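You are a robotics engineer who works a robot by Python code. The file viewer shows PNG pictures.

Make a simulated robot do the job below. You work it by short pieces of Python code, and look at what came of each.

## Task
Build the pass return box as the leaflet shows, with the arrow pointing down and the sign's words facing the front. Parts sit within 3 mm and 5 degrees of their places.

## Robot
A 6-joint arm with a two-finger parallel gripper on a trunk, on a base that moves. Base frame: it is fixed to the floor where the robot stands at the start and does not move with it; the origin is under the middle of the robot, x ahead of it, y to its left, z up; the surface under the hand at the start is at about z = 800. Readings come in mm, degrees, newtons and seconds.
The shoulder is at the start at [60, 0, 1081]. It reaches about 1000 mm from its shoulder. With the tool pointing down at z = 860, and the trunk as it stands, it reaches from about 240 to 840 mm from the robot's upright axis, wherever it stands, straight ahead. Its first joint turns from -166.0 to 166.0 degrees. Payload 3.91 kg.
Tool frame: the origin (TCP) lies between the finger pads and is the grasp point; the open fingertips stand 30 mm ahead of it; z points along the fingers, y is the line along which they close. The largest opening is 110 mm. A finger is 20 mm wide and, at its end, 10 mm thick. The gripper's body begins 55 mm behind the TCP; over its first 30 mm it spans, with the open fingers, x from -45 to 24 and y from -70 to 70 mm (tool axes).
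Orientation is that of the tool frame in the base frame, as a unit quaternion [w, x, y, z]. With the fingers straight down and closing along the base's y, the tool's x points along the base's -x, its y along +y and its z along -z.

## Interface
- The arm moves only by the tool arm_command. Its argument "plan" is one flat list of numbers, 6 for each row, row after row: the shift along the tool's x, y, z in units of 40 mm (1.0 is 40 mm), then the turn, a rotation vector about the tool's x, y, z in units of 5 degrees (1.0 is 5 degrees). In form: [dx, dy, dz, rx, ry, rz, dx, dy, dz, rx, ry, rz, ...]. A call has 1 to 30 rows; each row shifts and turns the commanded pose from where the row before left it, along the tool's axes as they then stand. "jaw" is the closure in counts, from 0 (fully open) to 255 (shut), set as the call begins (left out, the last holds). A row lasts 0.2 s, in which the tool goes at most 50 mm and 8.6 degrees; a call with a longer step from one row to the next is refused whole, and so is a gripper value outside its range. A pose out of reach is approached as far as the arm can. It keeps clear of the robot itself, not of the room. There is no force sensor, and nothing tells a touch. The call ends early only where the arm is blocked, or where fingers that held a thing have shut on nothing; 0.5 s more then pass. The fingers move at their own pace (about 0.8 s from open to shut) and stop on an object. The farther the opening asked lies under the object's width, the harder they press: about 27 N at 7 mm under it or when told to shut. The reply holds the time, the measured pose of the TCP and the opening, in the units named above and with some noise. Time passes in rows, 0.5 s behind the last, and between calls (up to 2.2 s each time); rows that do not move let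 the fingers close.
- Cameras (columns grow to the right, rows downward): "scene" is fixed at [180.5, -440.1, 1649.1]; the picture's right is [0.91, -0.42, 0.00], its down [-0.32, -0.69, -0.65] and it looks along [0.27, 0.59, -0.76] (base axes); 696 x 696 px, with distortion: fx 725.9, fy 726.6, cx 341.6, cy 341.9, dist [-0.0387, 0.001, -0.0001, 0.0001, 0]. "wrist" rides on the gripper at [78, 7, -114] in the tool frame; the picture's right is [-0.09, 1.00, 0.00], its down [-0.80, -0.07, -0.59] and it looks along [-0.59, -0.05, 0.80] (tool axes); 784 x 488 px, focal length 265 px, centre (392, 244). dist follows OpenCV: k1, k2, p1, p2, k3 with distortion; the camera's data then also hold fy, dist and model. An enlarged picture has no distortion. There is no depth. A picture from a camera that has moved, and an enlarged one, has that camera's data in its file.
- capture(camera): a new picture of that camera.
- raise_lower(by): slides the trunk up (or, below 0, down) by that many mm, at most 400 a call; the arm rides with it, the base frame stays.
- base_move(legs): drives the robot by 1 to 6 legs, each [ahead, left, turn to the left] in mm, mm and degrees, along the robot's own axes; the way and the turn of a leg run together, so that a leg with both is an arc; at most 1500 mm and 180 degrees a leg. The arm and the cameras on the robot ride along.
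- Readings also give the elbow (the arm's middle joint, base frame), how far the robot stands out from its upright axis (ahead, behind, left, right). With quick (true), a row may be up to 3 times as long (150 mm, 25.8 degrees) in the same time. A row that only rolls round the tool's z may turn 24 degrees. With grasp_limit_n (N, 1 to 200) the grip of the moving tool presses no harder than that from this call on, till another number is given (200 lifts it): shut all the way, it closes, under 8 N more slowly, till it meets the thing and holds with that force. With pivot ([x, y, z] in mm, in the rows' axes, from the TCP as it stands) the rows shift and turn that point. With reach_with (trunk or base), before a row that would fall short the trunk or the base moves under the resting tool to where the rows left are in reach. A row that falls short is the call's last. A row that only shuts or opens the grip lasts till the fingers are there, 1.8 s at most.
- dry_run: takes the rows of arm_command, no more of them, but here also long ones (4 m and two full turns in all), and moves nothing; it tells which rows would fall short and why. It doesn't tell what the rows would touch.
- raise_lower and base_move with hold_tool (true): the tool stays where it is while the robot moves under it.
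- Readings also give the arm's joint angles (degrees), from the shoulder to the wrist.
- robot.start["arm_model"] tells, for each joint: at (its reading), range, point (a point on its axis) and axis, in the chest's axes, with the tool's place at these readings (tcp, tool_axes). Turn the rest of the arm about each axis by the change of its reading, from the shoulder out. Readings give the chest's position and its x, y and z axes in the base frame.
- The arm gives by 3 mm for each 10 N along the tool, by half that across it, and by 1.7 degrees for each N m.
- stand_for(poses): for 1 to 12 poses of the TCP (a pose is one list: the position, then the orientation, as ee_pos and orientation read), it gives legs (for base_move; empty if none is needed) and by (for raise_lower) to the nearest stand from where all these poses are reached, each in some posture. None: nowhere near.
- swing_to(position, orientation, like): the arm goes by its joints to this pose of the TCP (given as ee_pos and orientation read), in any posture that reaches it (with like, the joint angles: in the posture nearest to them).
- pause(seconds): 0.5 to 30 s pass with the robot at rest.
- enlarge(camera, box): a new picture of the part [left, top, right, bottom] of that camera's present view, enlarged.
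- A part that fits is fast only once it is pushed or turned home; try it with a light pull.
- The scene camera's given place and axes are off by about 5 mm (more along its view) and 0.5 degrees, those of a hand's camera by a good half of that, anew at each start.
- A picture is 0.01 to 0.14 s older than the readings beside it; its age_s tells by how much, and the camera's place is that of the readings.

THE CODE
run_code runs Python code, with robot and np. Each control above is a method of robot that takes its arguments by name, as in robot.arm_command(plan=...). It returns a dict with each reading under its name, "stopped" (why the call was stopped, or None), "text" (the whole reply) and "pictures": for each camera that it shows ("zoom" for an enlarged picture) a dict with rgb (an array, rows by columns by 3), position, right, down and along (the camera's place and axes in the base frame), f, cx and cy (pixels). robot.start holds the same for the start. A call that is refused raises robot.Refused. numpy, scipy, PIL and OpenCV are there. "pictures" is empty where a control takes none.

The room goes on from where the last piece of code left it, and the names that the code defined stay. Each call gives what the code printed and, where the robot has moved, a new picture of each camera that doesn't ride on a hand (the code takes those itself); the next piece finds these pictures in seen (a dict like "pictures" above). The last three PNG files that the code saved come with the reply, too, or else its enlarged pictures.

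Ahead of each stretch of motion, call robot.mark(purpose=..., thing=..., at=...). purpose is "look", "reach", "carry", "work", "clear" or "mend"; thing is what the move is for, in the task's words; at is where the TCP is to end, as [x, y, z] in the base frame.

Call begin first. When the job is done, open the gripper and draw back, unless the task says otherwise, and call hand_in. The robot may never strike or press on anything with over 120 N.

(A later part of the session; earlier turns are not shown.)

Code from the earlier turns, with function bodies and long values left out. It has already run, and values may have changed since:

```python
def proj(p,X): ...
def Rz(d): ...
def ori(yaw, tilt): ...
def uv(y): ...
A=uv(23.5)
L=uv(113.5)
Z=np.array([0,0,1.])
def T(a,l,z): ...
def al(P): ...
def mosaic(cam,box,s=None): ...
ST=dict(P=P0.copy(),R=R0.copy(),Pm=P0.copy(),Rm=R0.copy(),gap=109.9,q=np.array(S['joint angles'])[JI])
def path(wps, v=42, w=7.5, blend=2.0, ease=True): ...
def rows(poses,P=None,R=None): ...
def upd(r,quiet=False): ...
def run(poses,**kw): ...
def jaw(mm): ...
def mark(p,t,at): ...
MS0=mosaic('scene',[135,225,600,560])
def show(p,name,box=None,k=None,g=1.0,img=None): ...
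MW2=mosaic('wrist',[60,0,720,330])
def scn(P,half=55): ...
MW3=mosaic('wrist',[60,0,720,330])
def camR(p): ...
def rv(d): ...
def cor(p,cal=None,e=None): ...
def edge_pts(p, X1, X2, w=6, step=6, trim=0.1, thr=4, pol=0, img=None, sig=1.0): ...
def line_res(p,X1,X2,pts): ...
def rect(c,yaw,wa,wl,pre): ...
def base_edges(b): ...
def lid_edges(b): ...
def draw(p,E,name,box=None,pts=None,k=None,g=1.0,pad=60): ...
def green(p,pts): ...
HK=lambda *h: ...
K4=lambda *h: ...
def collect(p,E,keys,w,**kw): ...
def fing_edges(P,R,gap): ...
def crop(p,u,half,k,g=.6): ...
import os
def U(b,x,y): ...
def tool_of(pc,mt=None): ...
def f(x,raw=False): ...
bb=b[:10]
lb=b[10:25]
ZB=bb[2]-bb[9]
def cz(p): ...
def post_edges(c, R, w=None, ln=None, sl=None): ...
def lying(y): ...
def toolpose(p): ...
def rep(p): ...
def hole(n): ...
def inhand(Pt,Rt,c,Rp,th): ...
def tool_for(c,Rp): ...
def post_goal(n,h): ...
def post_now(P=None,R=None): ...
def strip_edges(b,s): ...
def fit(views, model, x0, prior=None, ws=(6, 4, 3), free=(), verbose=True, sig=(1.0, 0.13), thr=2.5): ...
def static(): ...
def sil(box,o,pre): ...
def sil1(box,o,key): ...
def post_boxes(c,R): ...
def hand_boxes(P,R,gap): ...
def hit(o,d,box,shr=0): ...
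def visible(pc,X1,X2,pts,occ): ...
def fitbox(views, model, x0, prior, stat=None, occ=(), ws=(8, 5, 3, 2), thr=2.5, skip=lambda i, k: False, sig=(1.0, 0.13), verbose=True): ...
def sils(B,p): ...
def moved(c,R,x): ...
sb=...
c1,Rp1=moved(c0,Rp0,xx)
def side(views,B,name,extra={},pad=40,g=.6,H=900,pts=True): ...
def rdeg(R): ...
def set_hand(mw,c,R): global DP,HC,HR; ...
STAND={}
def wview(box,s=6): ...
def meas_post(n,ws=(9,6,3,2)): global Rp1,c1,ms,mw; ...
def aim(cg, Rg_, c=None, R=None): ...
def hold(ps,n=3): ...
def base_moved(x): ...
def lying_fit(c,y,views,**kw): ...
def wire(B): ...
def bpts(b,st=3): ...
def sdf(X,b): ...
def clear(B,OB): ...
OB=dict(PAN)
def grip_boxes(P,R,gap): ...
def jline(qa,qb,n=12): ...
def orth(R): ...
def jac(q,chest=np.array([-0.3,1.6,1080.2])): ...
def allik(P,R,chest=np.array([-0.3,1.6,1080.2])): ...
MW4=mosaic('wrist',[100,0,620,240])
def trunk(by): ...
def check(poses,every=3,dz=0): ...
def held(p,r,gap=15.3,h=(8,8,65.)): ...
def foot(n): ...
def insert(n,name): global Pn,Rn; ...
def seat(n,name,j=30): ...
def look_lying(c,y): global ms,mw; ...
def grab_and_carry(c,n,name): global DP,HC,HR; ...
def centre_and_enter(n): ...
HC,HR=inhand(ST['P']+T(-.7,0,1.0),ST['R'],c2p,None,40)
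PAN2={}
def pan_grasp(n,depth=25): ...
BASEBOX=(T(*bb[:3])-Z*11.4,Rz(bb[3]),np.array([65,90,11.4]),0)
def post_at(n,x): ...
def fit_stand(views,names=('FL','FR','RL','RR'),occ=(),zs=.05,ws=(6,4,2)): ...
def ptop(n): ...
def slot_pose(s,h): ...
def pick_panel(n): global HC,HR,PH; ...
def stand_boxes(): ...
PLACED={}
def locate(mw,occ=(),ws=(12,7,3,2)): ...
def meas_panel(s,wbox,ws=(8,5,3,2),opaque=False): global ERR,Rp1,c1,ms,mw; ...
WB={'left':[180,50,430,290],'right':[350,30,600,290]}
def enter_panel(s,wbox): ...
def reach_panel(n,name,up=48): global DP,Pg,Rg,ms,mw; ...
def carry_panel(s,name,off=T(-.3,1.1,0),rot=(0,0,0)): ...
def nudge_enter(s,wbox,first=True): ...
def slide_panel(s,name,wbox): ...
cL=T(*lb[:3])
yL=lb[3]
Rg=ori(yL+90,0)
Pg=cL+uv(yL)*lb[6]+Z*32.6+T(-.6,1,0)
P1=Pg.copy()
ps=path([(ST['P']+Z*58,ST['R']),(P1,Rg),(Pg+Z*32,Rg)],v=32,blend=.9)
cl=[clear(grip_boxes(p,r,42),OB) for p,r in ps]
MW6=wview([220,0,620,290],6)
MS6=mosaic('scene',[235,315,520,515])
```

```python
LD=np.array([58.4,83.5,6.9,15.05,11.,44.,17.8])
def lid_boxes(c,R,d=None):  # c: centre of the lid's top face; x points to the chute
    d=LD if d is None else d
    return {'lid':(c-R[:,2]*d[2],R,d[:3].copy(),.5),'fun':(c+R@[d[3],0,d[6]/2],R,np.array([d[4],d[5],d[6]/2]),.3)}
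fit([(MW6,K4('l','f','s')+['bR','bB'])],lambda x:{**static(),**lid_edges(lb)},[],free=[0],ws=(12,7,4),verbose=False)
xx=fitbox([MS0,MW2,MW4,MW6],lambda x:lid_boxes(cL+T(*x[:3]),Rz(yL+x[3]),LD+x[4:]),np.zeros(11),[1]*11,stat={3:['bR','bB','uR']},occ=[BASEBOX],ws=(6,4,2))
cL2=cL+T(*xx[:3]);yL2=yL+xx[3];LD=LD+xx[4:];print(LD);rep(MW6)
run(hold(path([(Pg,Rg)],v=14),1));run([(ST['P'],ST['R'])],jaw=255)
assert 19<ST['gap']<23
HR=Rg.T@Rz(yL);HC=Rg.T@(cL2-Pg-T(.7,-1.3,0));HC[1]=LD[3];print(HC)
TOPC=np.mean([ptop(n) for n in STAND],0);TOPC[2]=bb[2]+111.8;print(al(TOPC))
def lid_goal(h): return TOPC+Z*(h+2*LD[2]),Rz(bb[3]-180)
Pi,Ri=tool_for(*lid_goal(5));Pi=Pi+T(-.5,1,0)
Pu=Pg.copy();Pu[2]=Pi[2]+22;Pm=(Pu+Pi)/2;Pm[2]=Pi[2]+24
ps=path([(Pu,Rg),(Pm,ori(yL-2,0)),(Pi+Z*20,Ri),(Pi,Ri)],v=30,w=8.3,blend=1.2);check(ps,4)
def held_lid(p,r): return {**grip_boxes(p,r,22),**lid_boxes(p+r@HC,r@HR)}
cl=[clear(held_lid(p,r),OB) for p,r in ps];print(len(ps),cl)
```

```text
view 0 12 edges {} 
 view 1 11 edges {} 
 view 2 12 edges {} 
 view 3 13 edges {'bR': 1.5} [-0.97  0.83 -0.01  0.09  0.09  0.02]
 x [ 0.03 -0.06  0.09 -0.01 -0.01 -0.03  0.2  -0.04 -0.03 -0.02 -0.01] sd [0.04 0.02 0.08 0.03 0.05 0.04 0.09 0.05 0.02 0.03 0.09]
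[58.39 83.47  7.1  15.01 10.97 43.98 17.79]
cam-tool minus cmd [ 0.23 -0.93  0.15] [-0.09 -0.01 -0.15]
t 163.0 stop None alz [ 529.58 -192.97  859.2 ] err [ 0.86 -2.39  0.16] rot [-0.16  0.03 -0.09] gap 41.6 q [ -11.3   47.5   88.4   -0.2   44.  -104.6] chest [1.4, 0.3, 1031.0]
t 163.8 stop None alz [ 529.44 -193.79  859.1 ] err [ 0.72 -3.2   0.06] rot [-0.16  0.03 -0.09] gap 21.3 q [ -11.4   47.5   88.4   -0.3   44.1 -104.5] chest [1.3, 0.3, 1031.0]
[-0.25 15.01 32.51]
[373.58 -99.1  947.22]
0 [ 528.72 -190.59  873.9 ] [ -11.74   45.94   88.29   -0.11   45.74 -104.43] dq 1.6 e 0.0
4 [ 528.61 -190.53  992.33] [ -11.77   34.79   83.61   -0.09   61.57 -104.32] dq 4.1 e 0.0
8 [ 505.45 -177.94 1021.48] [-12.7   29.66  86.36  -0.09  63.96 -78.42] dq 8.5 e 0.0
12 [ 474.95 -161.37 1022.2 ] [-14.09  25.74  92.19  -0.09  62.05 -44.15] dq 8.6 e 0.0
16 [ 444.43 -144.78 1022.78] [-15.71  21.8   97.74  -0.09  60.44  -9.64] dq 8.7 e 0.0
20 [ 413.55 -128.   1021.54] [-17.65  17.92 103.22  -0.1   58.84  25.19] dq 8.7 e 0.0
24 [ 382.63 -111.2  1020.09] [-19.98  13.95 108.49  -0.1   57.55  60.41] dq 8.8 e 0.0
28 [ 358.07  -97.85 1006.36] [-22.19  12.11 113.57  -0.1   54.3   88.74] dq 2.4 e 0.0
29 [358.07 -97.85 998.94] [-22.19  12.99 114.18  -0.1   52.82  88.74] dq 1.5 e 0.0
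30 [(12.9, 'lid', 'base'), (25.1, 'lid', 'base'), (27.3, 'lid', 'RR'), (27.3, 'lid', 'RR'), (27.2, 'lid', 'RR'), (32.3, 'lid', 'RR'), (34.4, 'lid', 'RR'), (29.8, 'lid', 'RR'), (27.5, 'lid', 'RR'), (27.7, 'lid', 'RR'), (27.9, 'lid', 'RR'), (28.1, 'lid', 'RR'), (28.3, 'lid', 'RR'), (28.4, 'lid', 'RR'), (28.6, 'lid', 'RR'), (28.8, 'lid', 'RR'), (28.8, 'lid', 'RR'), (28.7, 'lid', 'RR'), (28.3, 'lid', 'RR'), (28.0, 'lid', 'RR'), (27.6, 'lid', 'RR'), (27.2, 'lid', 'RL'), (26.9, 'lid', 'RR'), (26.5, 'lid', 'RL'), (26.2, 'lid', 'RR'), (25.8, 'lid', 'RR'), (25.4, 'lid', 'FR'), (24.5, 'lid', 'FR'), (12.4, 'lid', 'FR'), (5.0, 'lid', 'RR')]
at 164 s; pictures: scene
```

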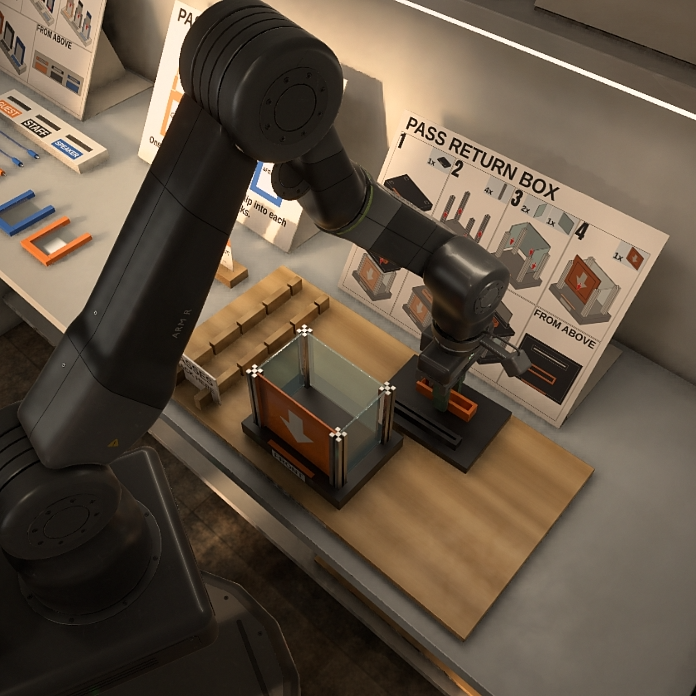

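```python
ps=path([(Pu,Rg),(Pm,ori(yL-2,0)),(Pi+Z*20,Ri),(Pi,Ri)],v=30,w=8.3,blend=1.2)
mark('carry','lid',Pi-Z*12)
run(ps);upd(robot.pause(seconds=0.8))
DP=T(.5,-1,0)
mw=wview([200,0,620,290],6);ms=mosaic('scene',[230,305,410,515])
B=lid_boxes(*post_now())
def board_edges(x): return {'dF':(T(x[0]-x[1],-260,ZB),T(x[0]+x[1],20,ZB))}
bd=fit([(MW2,['dF'])],board_edges,[285.5,0],prior=[3,.5],ws=(14,7,3))
draw(cor(mw),{**sils(B,mw),**board_edges(bd)},'a.png',g=.7);draw(cor(ms),sils(B,ms),'b.png',g=.6);draw(cor(MW2),board_edges(bd),'c.png',[1700,0,2000,800],k=1.3)
```

```text
t 170.2 stop None alz [ 359.03 -100.17  998.  ] err [ 0.97 -2.32 -0.94] rot [-0.16  0.03  0.26] gap 21.3 q [-21.4  13.1 114.   -0.2  52.9  87.7] chest [0.5, 0.9, 1030.0]
t 171.0 stop None alz [ 359.13 -100.21  998.2 ] err [ 1.06 -2.36 -0.74] rot [-0.16  0.03  0.32] gap 21.3 q [-21.4  13.1 114.   -0.2  52.9  87.7] chest [0.5, 0.9, 1030.0]
 view 0 {} 1 edges 
 x [284.    -0.09] sd [0.08 0.2 ]
at 171 s; pictures: scene, a.png, b.png, c.png
```

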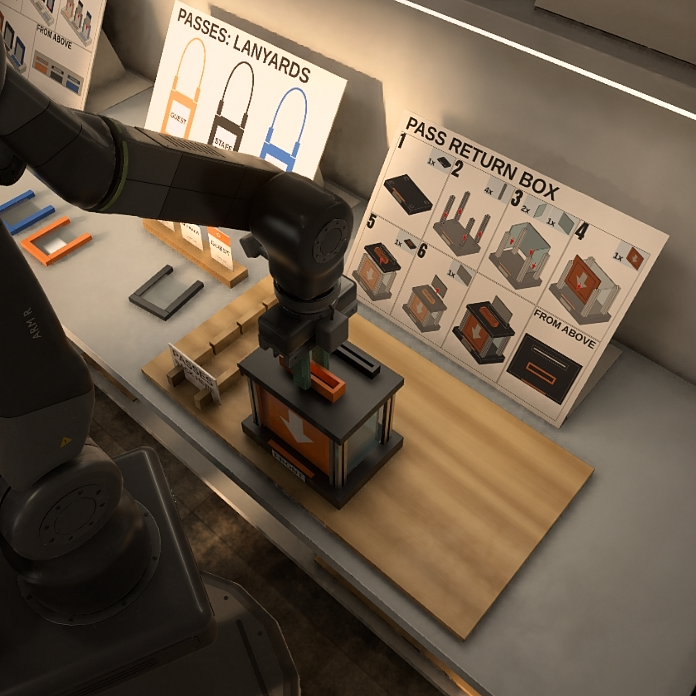

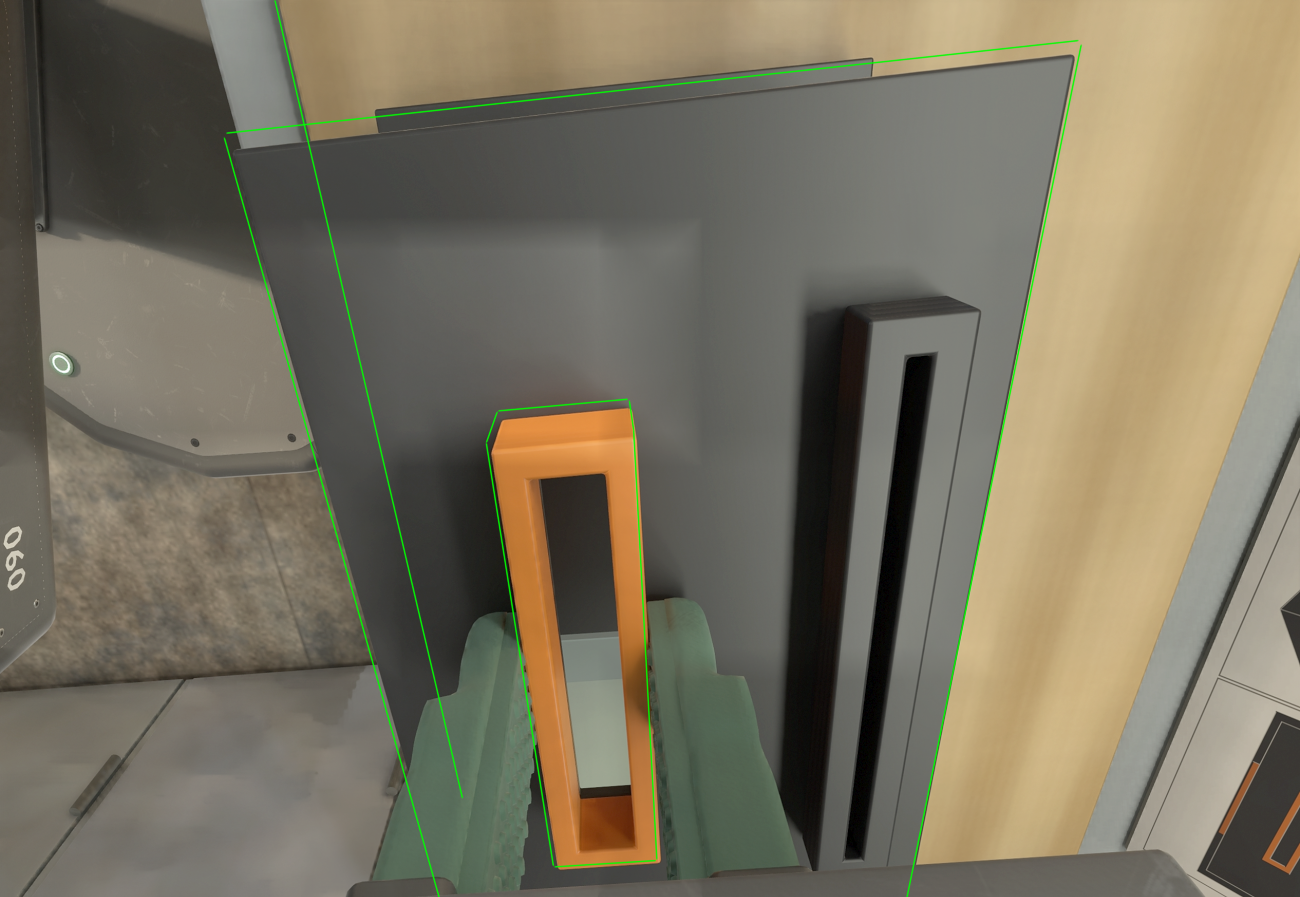

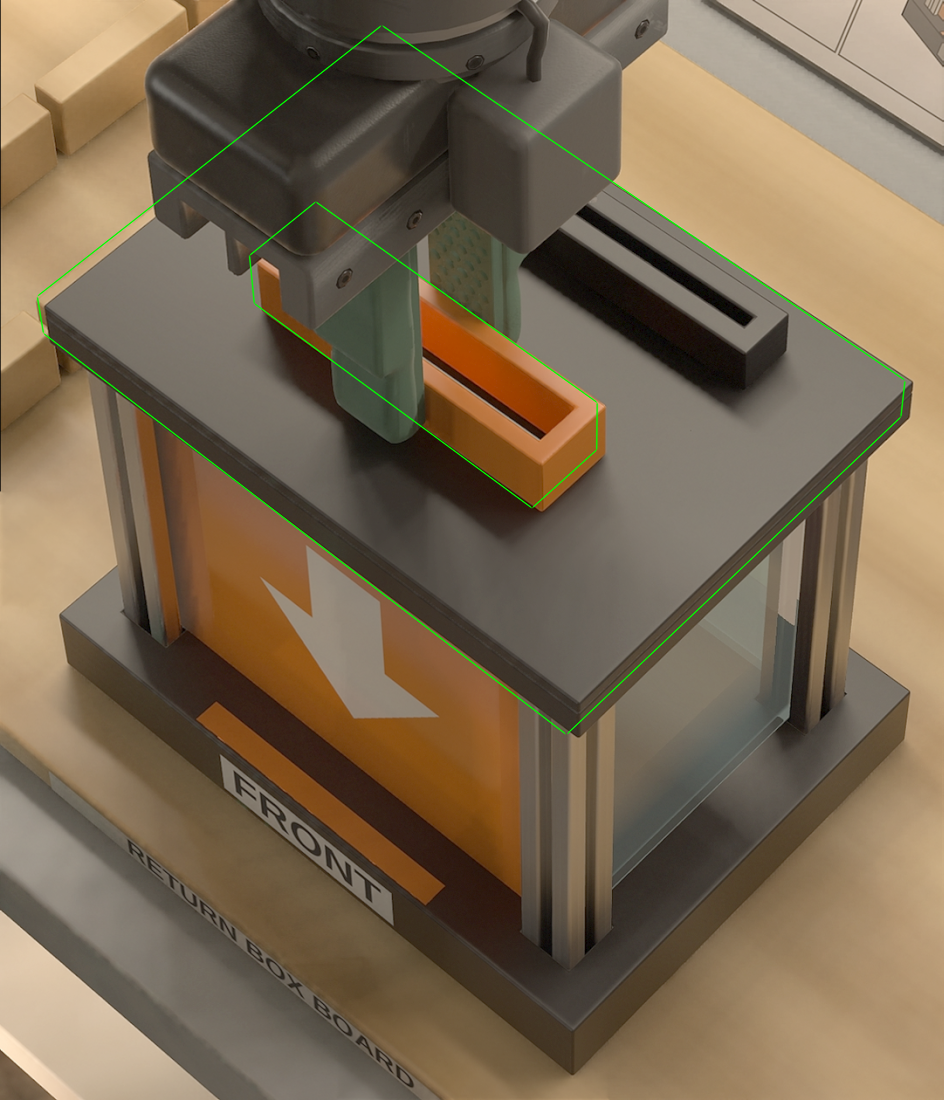

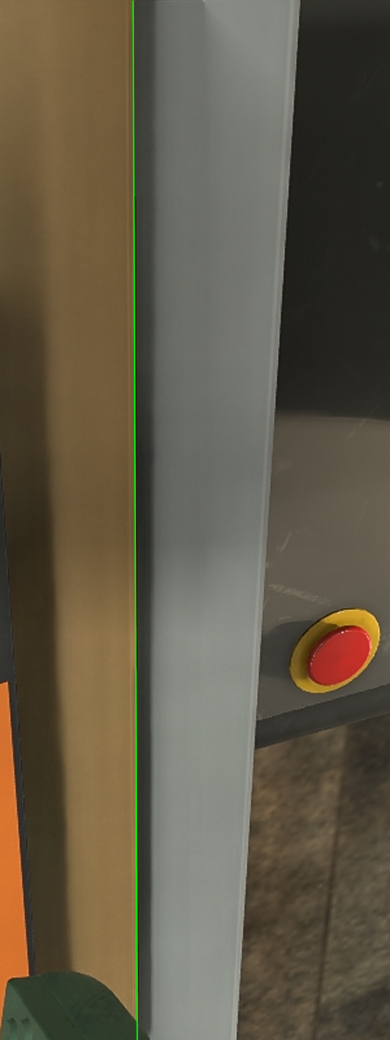

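```python
def static():
    E={**base_edges(bb),**strip_edges(bb,sb),**board_edges(bd)}
    a_,b_=E['bL'];E['cF']=(a_,a_-L*6);E['cB']=(b_,b_-L*6);E['dN']=(T(bd[0]-.07,-14,ZB),T(bd[0]-.09,16,ZB));return E
def meas_lid(ws=(22,14,8,4,2)):
    global mw,ms,c1,Rp1,ERR
    mw=wview([220,0,600,290],6);ms=mosaic('scene',[230,305,410,515])
    fit([(mw,['bL','cF','cB','dN'])],lambda x:static(),[],free=[0],ws=(9,5),verbose=False)
    c0,Rp0=post_now(*toolpose(mw))
    xx=fitbox([mw,ms],lambda x:lid_boxes(*moved(c0,Rp0,x)),np.zeros(6),[2,2,1,.7,.7,.7],stat={0:['bL','cF','cB','dN']},ws=ws)
    c1,Rp1=moved(c0,Rp0,xx);rep(mw);set_hand(mw,c1,Rp1);cg,Rs=lid_goal(0);ERR=al(c1-Rp1[:,2]*2*LD[2]-TOPC)
    print('lid rim - post tops',ERR,'rot',al(rdeg(Rp1@Rs.T)),'HC',HC)
    side([mw,ms],lid_boxes(c1,Rp1),'a.png',{k:static()[k] for k in('bL','cF','cB')},H=650)
meas_lid()
```

```text
view 0 13 edges {} [-0.71  0.19  1.29 -0.11 -0.03  0.14]
 view 1 10 edges {} 
 x [ 0.08  0.01 -0.39 -0.27  0.08  0.18] sd [0.08 0.07 0.14 0.05 0.05 0.04]
cam-tool minus cmd [ 0.2  -1.83  0.36] [-0.2   0.01  0.35]
lid rim - post tops [-0.31 -1.25  4.65] rot [-0.33  0.09  0.5 ] HC [-0.56 15.03 33.22]
at 171 s; pictures: a.png
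```

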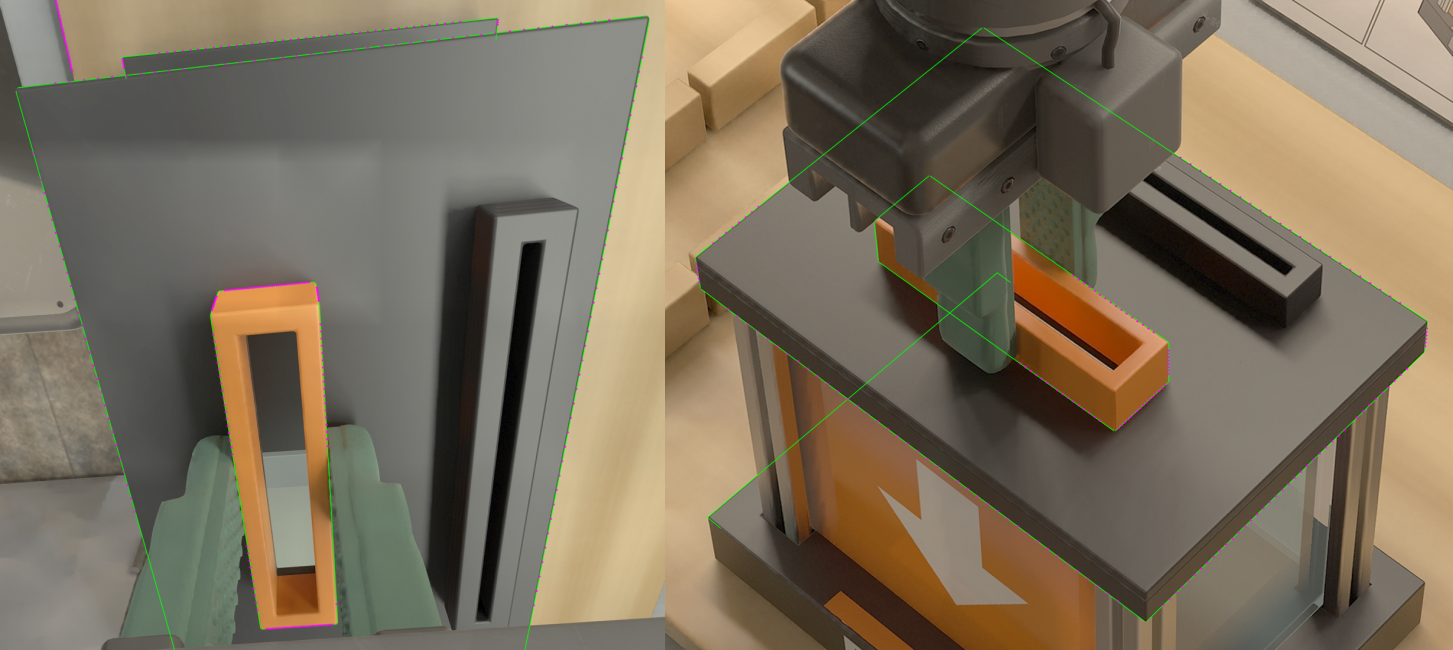

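```python
P,R=aim(*lid_goal(1.4))
run(hold([(P-L*.2,R)],4));meas_lid(ws=(14,8,4,2))
```

```text
t 172.1 stop None alz [ 358.64 -100.33  995.9 ] err [ 0.32 -3.39  0.22] rot [-0.14 -0.19 -0.01] gap 21.3 q [-21.4  13.4 114.4   0.2  52.   88.3] chest [0.5, 1.0, 1030.0]
 view 0 11 edges {} [-0.13 -1.23  0.42 -0.06  0.01  0.04]
 view 1 10 edges {} 
 x [ 0.08  0.01  0.13 -0.    0.01  0.02] sd [0.1  0.09 0.2  0.05 0.06 0.04]
cam-tool minus cmd [ 0.04 -1.6   0.03] [-0.2  -0.19 -0.02]
lid rim - post tops [ 0.02 -0.06  1.13] rot [ 0.01 -0.2  -0.37] HC [-0.56 15.03 33.22]
at 172 s; pictures: scene, a.png
```

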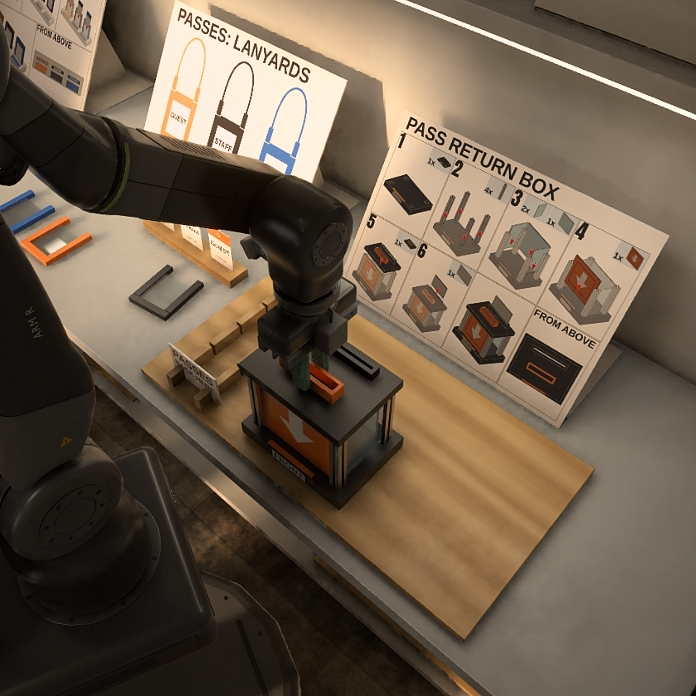

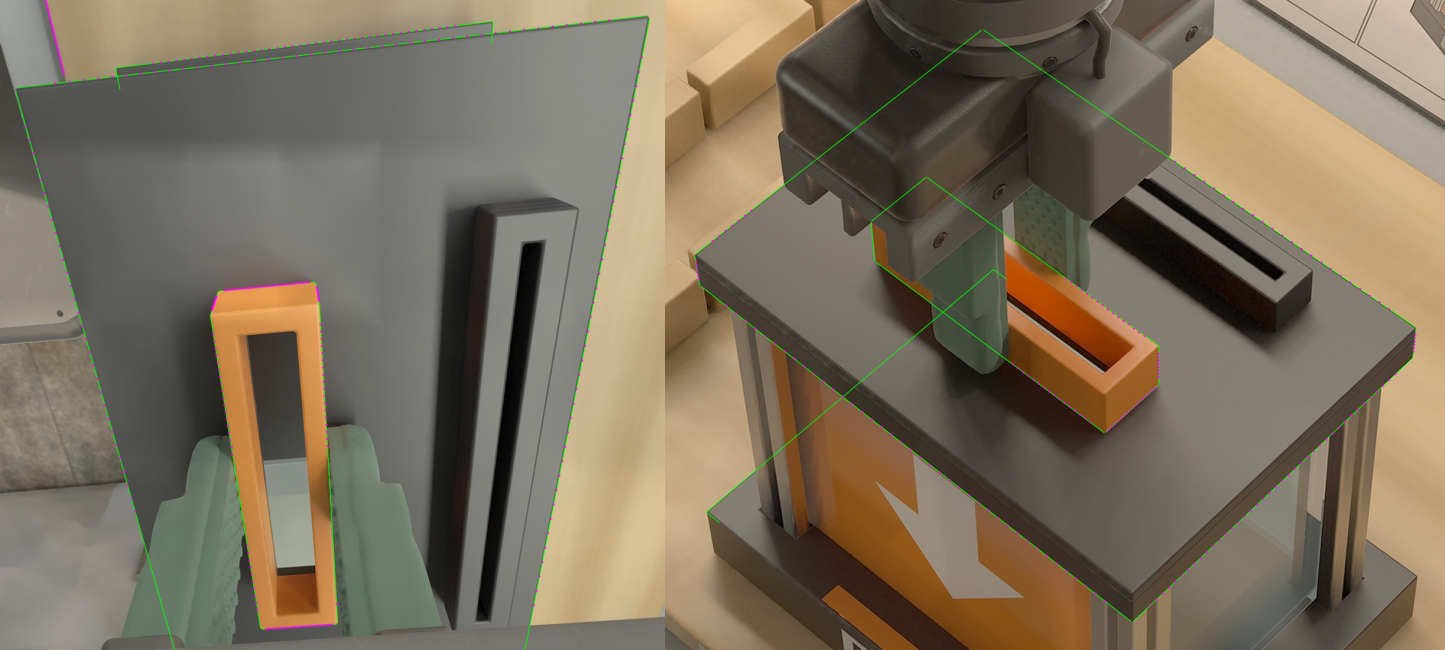

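```python
P,R=ST['P']-Z*ERR[2],rv(T(0,.1,.25))@ST['R']
run(hold([(P+Z*h,R) for h in (1.1,1,.6,0,-.8,-1.8,-3)],3));meas_lid(ws=(14,8,4,2))
```

```text
t 174.2 stop None alz [ 358.44 -100.03  990.6 ] err [ 0.12 -3.08 -0.95] rot [-0.14 -0.3   0.16] gap 21.3 q [-21.5  13.9 114.6   0.2  51.3  87.9] chest [0.5, 1.0, 1030.0]
 view 0 11 edges {} [-1.42 -0.93  0.9  -0.04  0.1   0.07]
 view 1 10 edges {'funy-+': 0.9} 
 x [ 0.08  0.01  0.13 -0.    0.02  0.01] sd [0.1  0.09 0.19 0.05 0.06 0.04]
cam-tool minus cmd [ 0.35 -1.07  0.23] [-0.2  -0.2   0.25]
lid rim - post tops [ 0.25  0.6  -2.82] rot [ 0.02 -0.1   0.14] HC [-0.56 15.02 33.21]
at 174 s; pictures: scene, a.png
```

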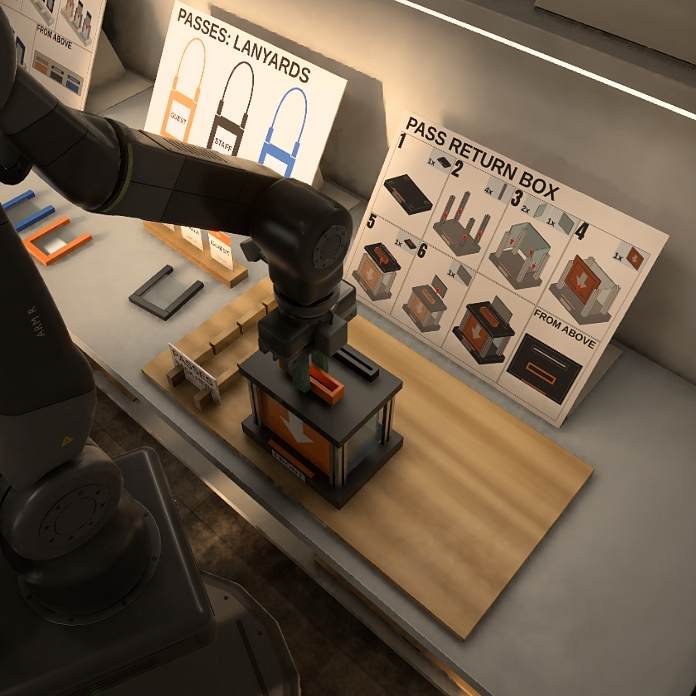

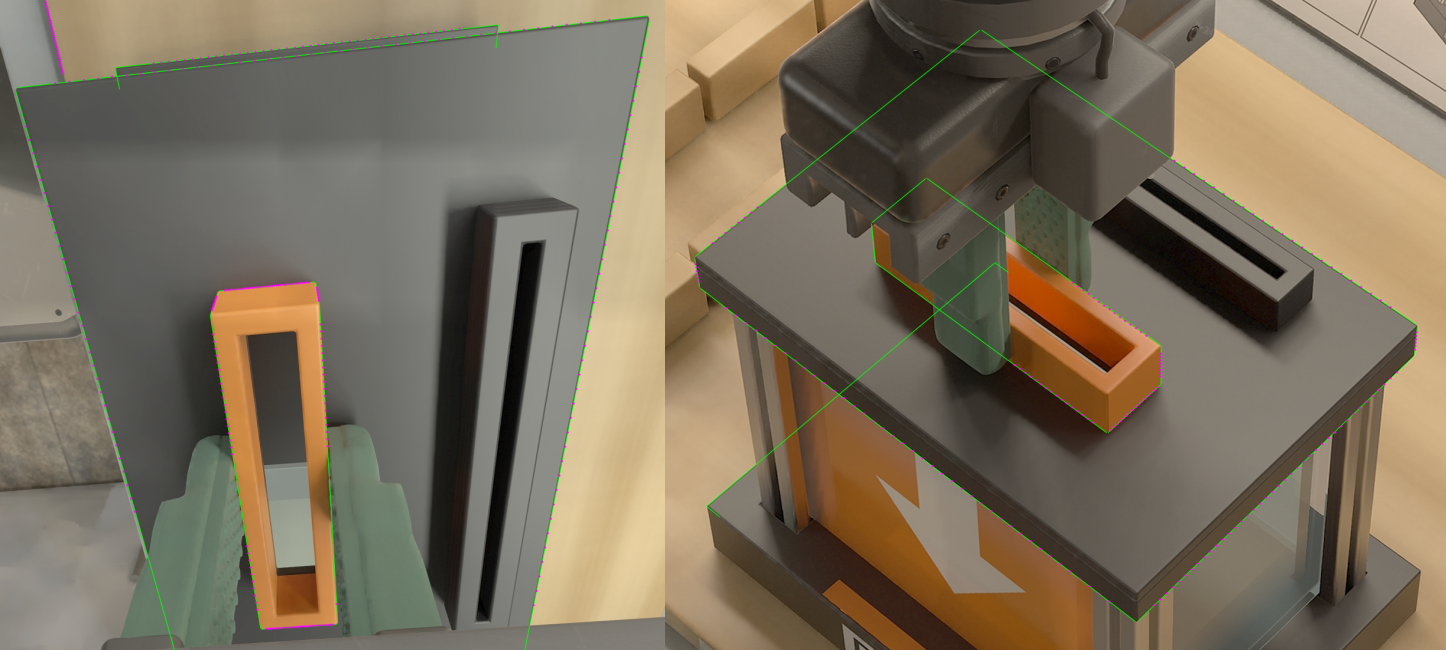

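```python
P,R=ST['P']-T(.15,.4,ERR[2]),ST['R']
mark('work','lid',P-Z*8)
run(hold([(P+Z*h,R) for h in (-4.5,-6.5,-8.5,-10.5,-11.5)],2));DP=DP+Z*3.5;meas_lid()
```

```text
t 175.7 stop None alz [358.71 -99.16 983.8 ] err [ 0.54 -1.82  0.94] rot [-0.04 -0.23  0.16] gap 21.3 q [-21.4  14.8 115.    0.2  50.   87.8] chest [0.4, 0.9, 1030.1]
 view 0 11 edges {} [-1.22 -1.2   0.82 -0.04 -0.01  0.08]
 view 1 10 edges {} 
 x [-0.04  0.04  0.24  0.02 -0.01 -0.  ] sd [0.09 0.08 0.18 0.05 0.06 0.04]
cam-tool minus cmd [ 0.29 -1.01  2.25] [-0.16 -0.1   0.23]
lid rim - post tops [-0.06  0.31 -9.51] rot [0.1  0.04 0.11] HC [-0.55 15.01 33.22]
at 176 s; pictures: scene, a.png
```

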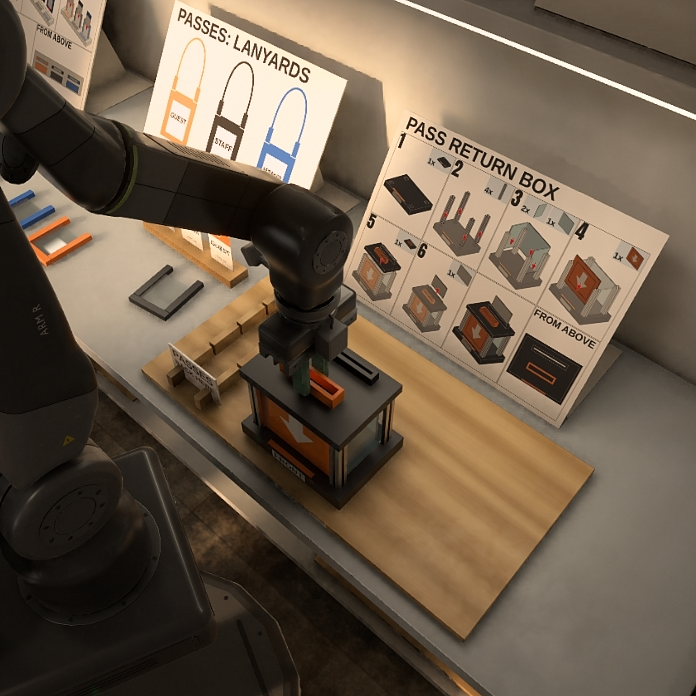

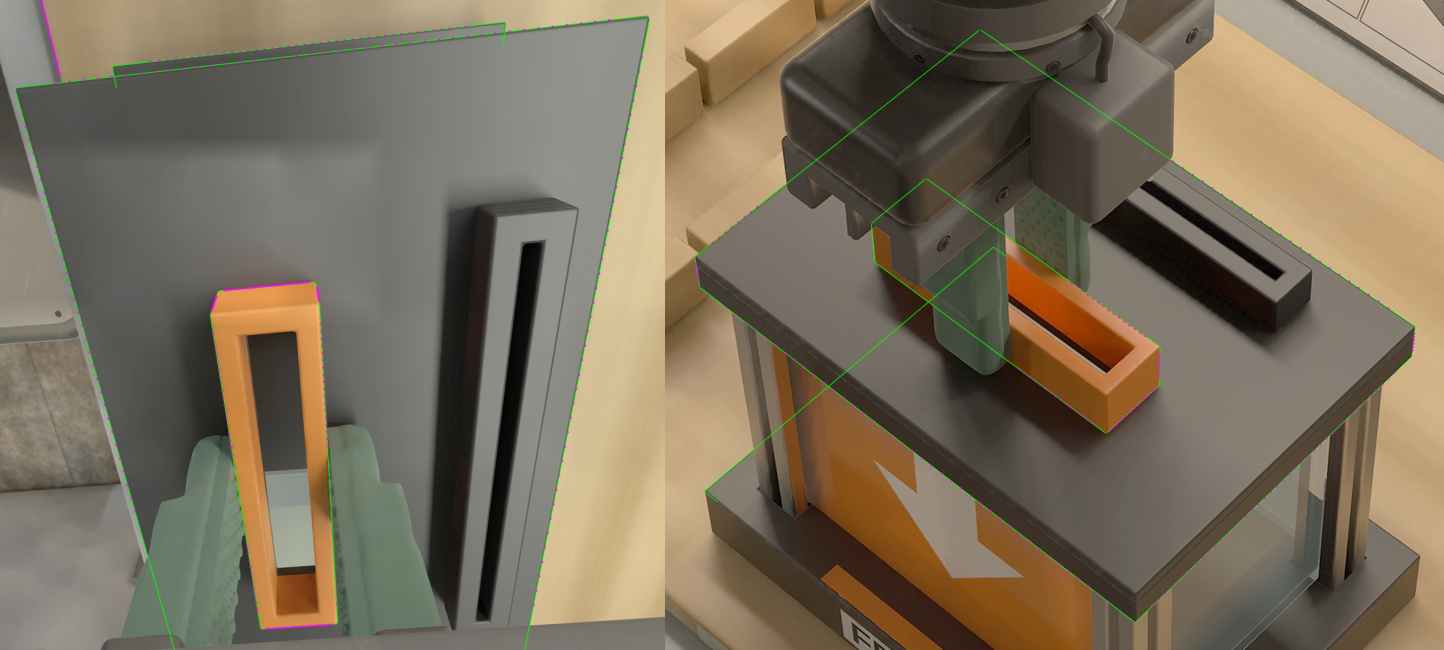

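```python
run(hold([(P+Z*h,R) for h in (-13.5,-15.5)],2));DP=DP+Z*4;meas_lid()
E={}
for d in (0,4.7,14.2): E.update(rect(cL2-Z*d,yL2,116.8,167,f'{d}'))
u=proj(cor(MW3),E['4.7R'][1])[0].astype(int);b=[u[0]-200,u[1]-80,u[0]+60,u[1]+50]
draw(cor(MW3),{k:(v[1],v[1]+(v[0]-v[1])*.12) for k,v in E.items() if k[-1]=='R'},'b.png',b,k=4,g=.45)
```

```text
t 176.6 stop None alz [358.68 -99.48 983.8 ] err [ 0.51 -2.13  4.94] rot [-0.2  -0.2   0.16] gap 21.3 q [-21.3  15.  115.    0.2  50.   87.7] chest [-1.2, 1.0, 1031.4]
 view 0 11 edges {} [-1.26 -1.27  1.02 -0.01 -0.02  0.05]
 view 1 10 edges {'lidx-+': 1.3} 
 x [-0.12 -0.01  0.44  0.03 -0.03 -0.02] sd [0.1  0.09 0.21 0.06 0.06 0.04]
cam-tool minus cmd [ 0.22 -1.37  6.37] [-0.16 -0.18  0.23]
lid rim - post tops [-0.09 -0.04 -9.37] rot [0.13 0.01 0.1 ] HC [-0.55 15.01 33.22]
at 177 s; pictures: scene, a.png, b.png
```

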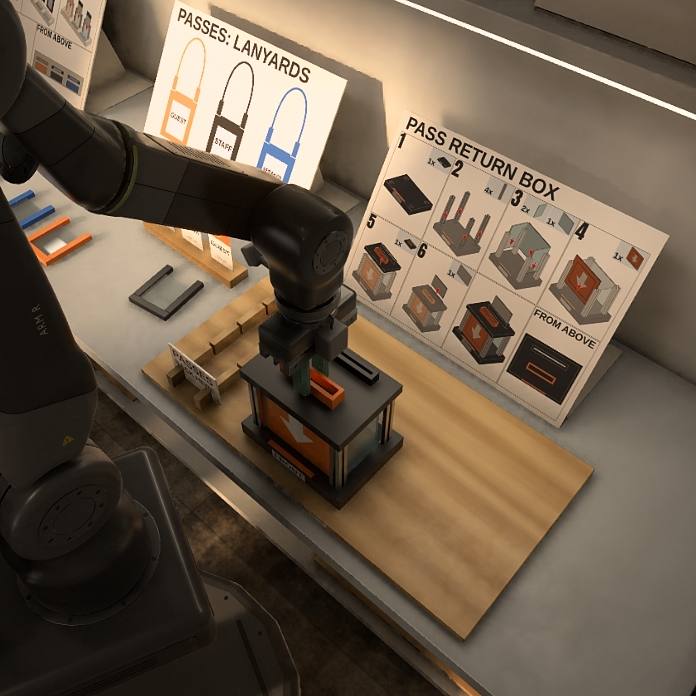

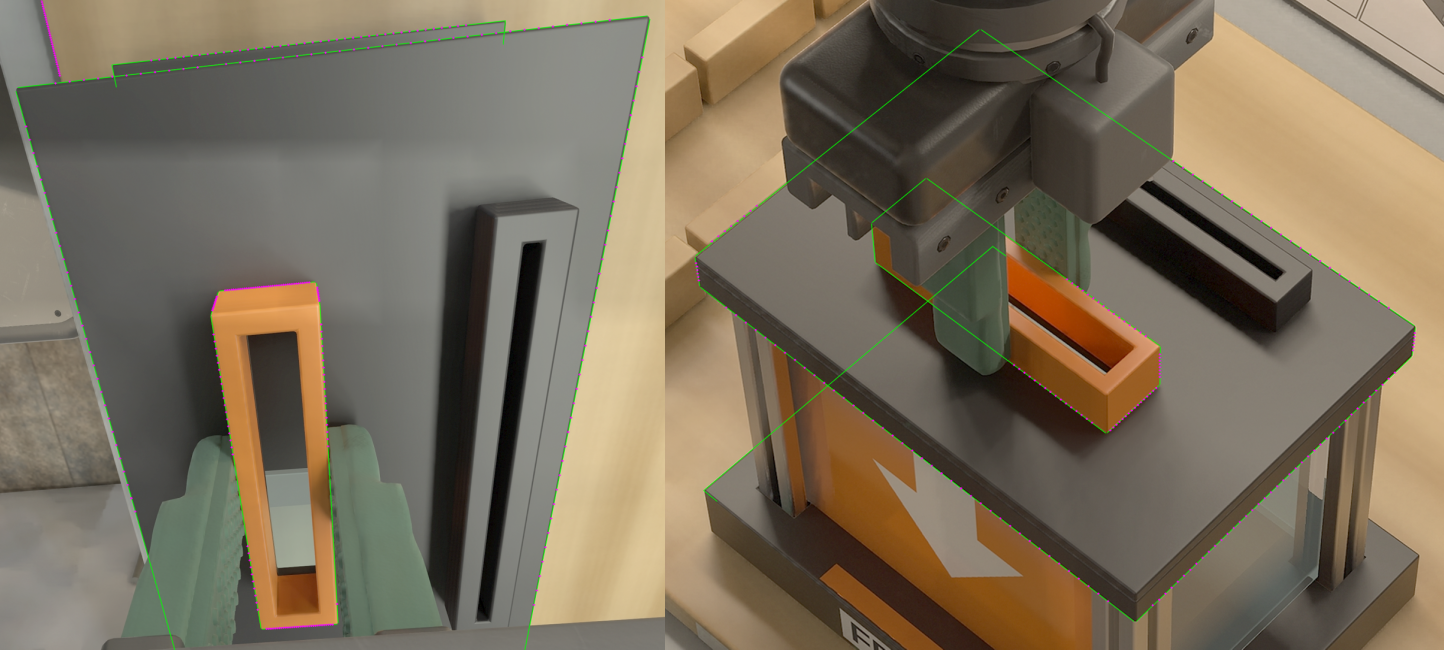

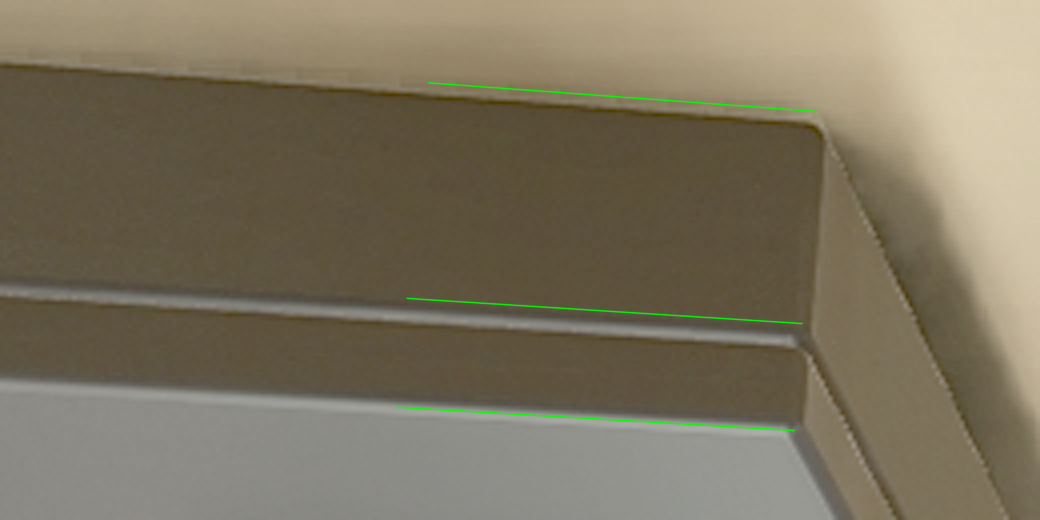

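```python
LIDC,LIDR=c1.copy(),Rp1.copy()
mark('clear','lid',P+Z*25)
run([(P+Z*h,R) for h in (-12.5,-10,-10)])
run([(ST['P'],R)],jaw=jaw(36))
for k,v in lid_boxes(LIDC,LIDR).items(): OB['L'+k]=v
OB['hold']=(LIDC+LIDR@[-38,0,7],LIDR,np.array([7.5,56,7.]),.4)
c,_,h,_=PAN2['sign'];Rg=ori(-66.5,0);Pg=c+T(-.4,1.2,0);Pg[2]=ZB+60-22+30
P1=Pg.copy();P1[2]=1000
ps=path([(ST['P']+Z*42,R),(P1,Rg),(Pg+Z*38,Rg)],v=30,blend=.7);check(ps,2)
cl=[clear(grip_boxes(p,r,36),OB) for p,r in ps];print(cl);assert min(x[0] for x in cl[1:])>8
mark('reach','sign',Pg);run(hold(ps,2));DP=T(.4,-1.2,0)
mw=wview([250,0,530,290],4);MS7=mosaic('scene',[230,305,410,515])
draw(cor(mw),sil(PAN2['sign'],cor(mw)['position'],'s'),'a.png',k=.7)
def slot_edges(c,R): return rect(c+R@[-lb[11],0,lb[12]],rdeg(R@Rz(180))[2],lb[13],lb[14],'s')
xx=fitbox([MS7],lambda x:lid_boxes(*moved(LIDC,LIDR,x)),np.zeros(6),[1,1,.2,.2,.2,.7],ws=(6,4,2))
LIDC,LIDR=moved(LIDC,LIDR,xx);print(al(LIDC),al(rdeg(LIDR@lid_goal(0)[1].T)))
draw(cor(MS7),{**sils(lid_boxes(LIDC,LIDR),MS7),**slot_edges(LIDC,LIDR)},'b.png',g=.6)
```

```text
t 177.3 stop None alz [ 359.22 -100.25  985.  ] err [ 1.05 -2.91  0.64] rot [-0.2  -0.2   0.16] gap 21.3 q [-21.3  14.8 115.1   0.2  50.   87.7] chest [0.3, -0.3, 1029.7]
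t 177.9 stop None alz [359.16 -99.14 983.7 ] err [ 0.99 -1.8  -0.66] rot [-0.2  -0.2   0.16] gap 36.2 q [-21.5  14.8 115.2   0.2  50.   87.9] chest [0.3, -0.4, 1029.9]
0 [358.17 -97.34 998.63] [-22.07  12.92 114.01   0.31  53.08  88.62] dq 3.1 e 0.0
2 [ 352.31  -68.87 1022.51] [-27.59   8.77 113.56   0.23  57.66  94.16] dq 4.5 e 0.0
4 [ 340.91  -13.47 1015.  ] [-38.99   7.71 116.27   0.12  55.98 105.56] dq 5.8 e 0.0
6 [ 329.52   41.93 1007.5 ] [-50.61   8.16 117.45   0.01  54.37 117.17] dq 5.8 e 0.0
8 [319.17  92.23 995.43] [-60.57  10.55 117.59  -0.08  51.9  127.12] dq 4.4 e 0.0
10 [318.12  97.32 942.93] [-61.51  18.27 121.25  -0.1   40.52 128.09] dq 6.3 e 0.0
12 [318.12  97.32 918.68] [-61.51  22.31 122.61  -0.11  35.13 128.1 ] dq 1.6 e 0.0
[(6.7, 'tp', 'Lfun'), (21.6, 'tp', 'Lfun'), (22.6, 'tp', 'Lfun'), (19.2, 'tp', 'Lfun'), (32.7, 'tp', 'Llid'), (35.2, 'tp', 'Llid'), (53.9, 'tp', 'Llid'), (78.4, 'tp', 'Llid'), (94.0, 'tm', 'sign'), (70.7, 'tp', 'sign'), (43.5, 'tp', 'sign'), (28.4, 'tp', 'sign'), (22.9, 'tp', 'sign')]
t 181.0 stop None alz [319.4   95.57 918.9 ] err [ 1.28 -1.76  0.22] rot [-0.29 -0.19  0.01] gap 36.2 q [-61.1  22.4 123.   -0.6  34.7 128.1] chest [-0.0, 0.2, 1029.9]
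 view 0 12 edges {} 
 x [-0.22  0.02 -0.08 -0.05 -0.01 -0.16] sd [0.1  0.1  0.17 0.08 0.09 0.06]
[373.27 -99.15 951.97] [ 0.08 -0.01 -0.06]
at 181 s; pictures: scene, a.png, b.png
```

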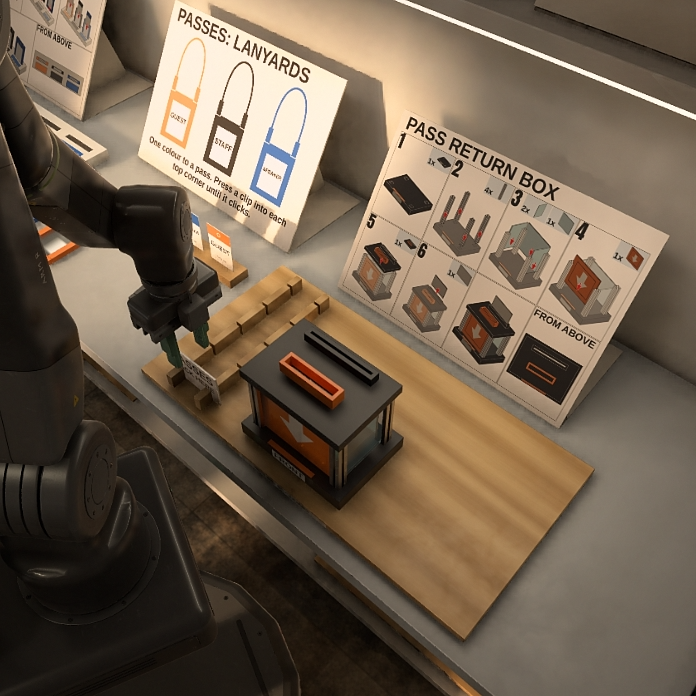

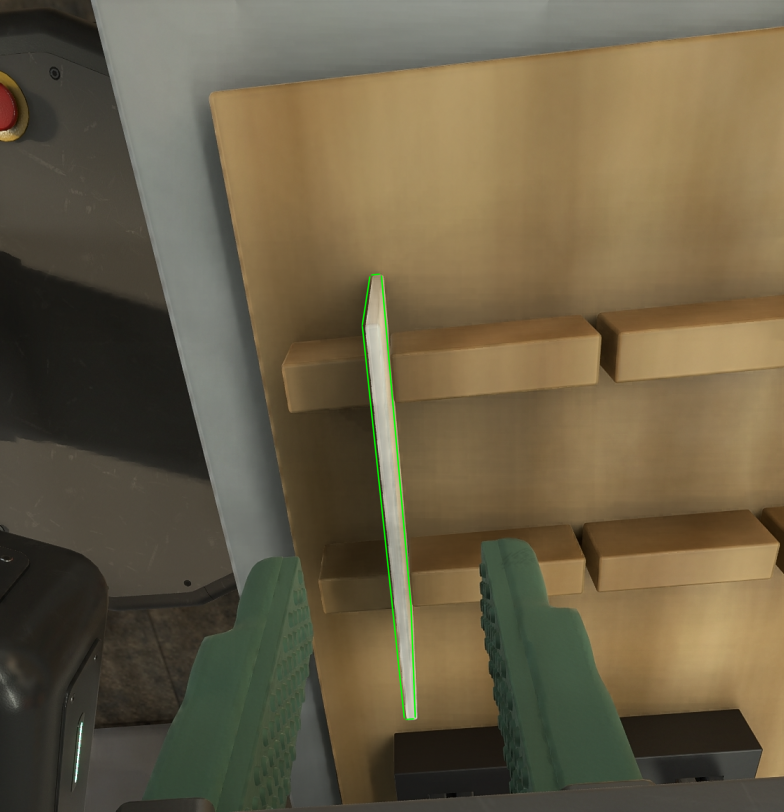

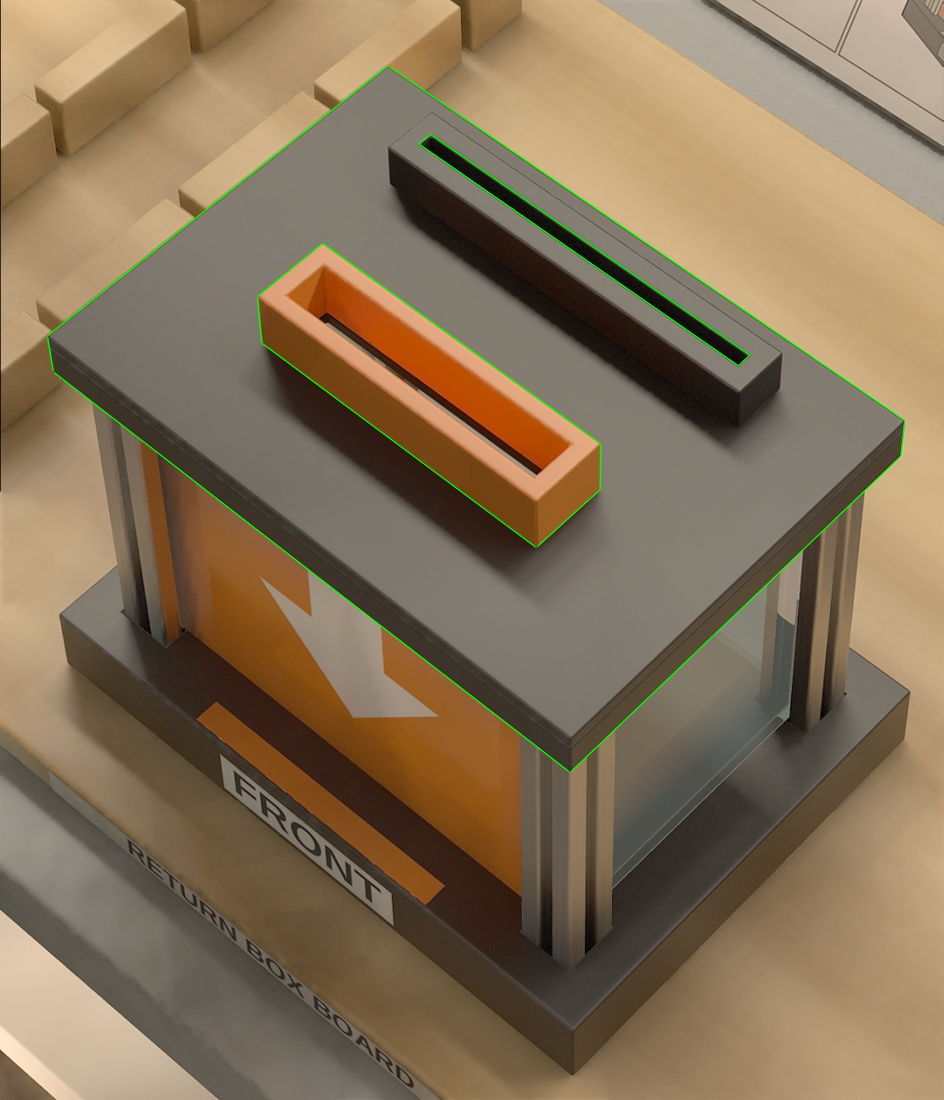

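```python
pick_panel('sign');HC[0]=0;HC[2]-=.6
SLC=LIDC+LIDR@[-lb[11],0,lb[12]];SLR=Rz(rdeg(LIDR@Rz(180))[2])
def sign_goal(h): return SLC+Z*(h+30),SLR
Pi,Ri=tool_for(*sign_goal(3.5));Pi=Pi+T(-.3,1.3,0);Ri=rv(T(0,.1,-.2))@Ri
Pu=Pg.copy();Pu[2]=Pi[2]+26
ps=path([(Pg+Z*35,Rg),(Pu,Rg),(Pi+Z*22,Ri),(Pi,Ri)],v=30,blend=1.2)
cl=[clear(held(p,r,3,PH),OB) for p,r in ps];print(min(cl[:-2]));assert min(x[0] for x in cl[:-2])>9
mark('carry','sign',Pi-Z*17.5);run(hold(ps,4))
def meas_sign(ws=(12,7,4,2)):
    global mw,ms,c1,Rp1,ERR
    mw=wview([200,0,470,290],6);ms=scn(SLC+Z*20,56)
    c0,Rp0=post_now(*toolpose(mw));LB=lid_boxes(LIDC,LIDR)
    fitbox([mw],lambda x:LB,np.zeros(1),[1],stat={0:['bL']},occ=[(c0,Rp0,PH+.7,0)],ws=(16,9,4,2),verbose=False);rep(mw)
    c0,Rp0=post_now(*toolpose(mw))
    def pose(x): return c0+Rp0@x[:3],Rp0@rv(x[3:6])
    xx=fitbox([mw,ms],lambda x:{'pn':(*pose(x),PH,.4)},np.zeros(6),[.5,1.5,1.5,.7,.25,.25],occ=[(SLC-Z*7,LIDR,np.array([7.5,56,7.]),0)],ws=ws)
    c1,Rp1=pose(xx);set_hand(mw,c1,Rp1)
    ERR=np.array([SLR.T@(c1+Rp1@[0,k*PH[1],-30]-SLC-SLR@[0,k*PH[1],0]) for k in(-1,1)])
    print('corners (across,along,up)',ERR[0],ERR[1],'rot',rdeg(SLR.T@Rp1),'HC',HC)
    side([mw,ms],{'pn':(c1,Rp1,PH,.4)},'a.png',slot_edges(LIDC,LIDR))
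DP=T(.3,-1.3,.3);meas_sign()
```

```text
t 182.4 stop None alz [317.06  94.95 879.9 ] err [-1.06 -2.37 -0.78] rot [-0.29 -0.19  0.01] gap 36.2 q [-61.1  29.3 124.6  -0.8  26.1 128.3] chest [0.7, -0.2, 1030.5]
t 183.2 stop None alz [318.26  95.95 879.7 ] err [ 0.14 -1.37 -0.98] rot [-0.41  0.    0.01] gap 1.6 q [-61.2  29.3 124.5  -0.8  26.3 128.4] chest [0.7, -0.2, 1030.5]
[-0.8  0.  38. ]
(23.2, 'part', 'Lfun')
t 187.3 stop None alz [ 411.05  -98.91 1037.1 ] err [ 0.1  -1.01  0.28] rot [-0.41 -0.1   0.26] gap 1.6 q [-22.   15.3 103.4  -0.4  61.1  88.7] chest [0.5, 0.7, 1030.9]
cam-tool minus cmd [ 0.13 -0.81  0.71] [-0.34 -0.18  0.23]
 view 0 4 edges {} 
 view 1 5 edges {} 
 x [-0.   -0.93 -0.72  0.63 -0.07  0.02] sd [0.03 0.05 0.1  0.13 0.04 0.05]
corners (across,along,up) [ 0.01 -0.51  3.25] [-0.09 -0.51  3.75] rot [ 0.29 -0.15  0.06] HC [-0.93 -0.   38.12]
at 187 s; pictures: scene, a.png
```

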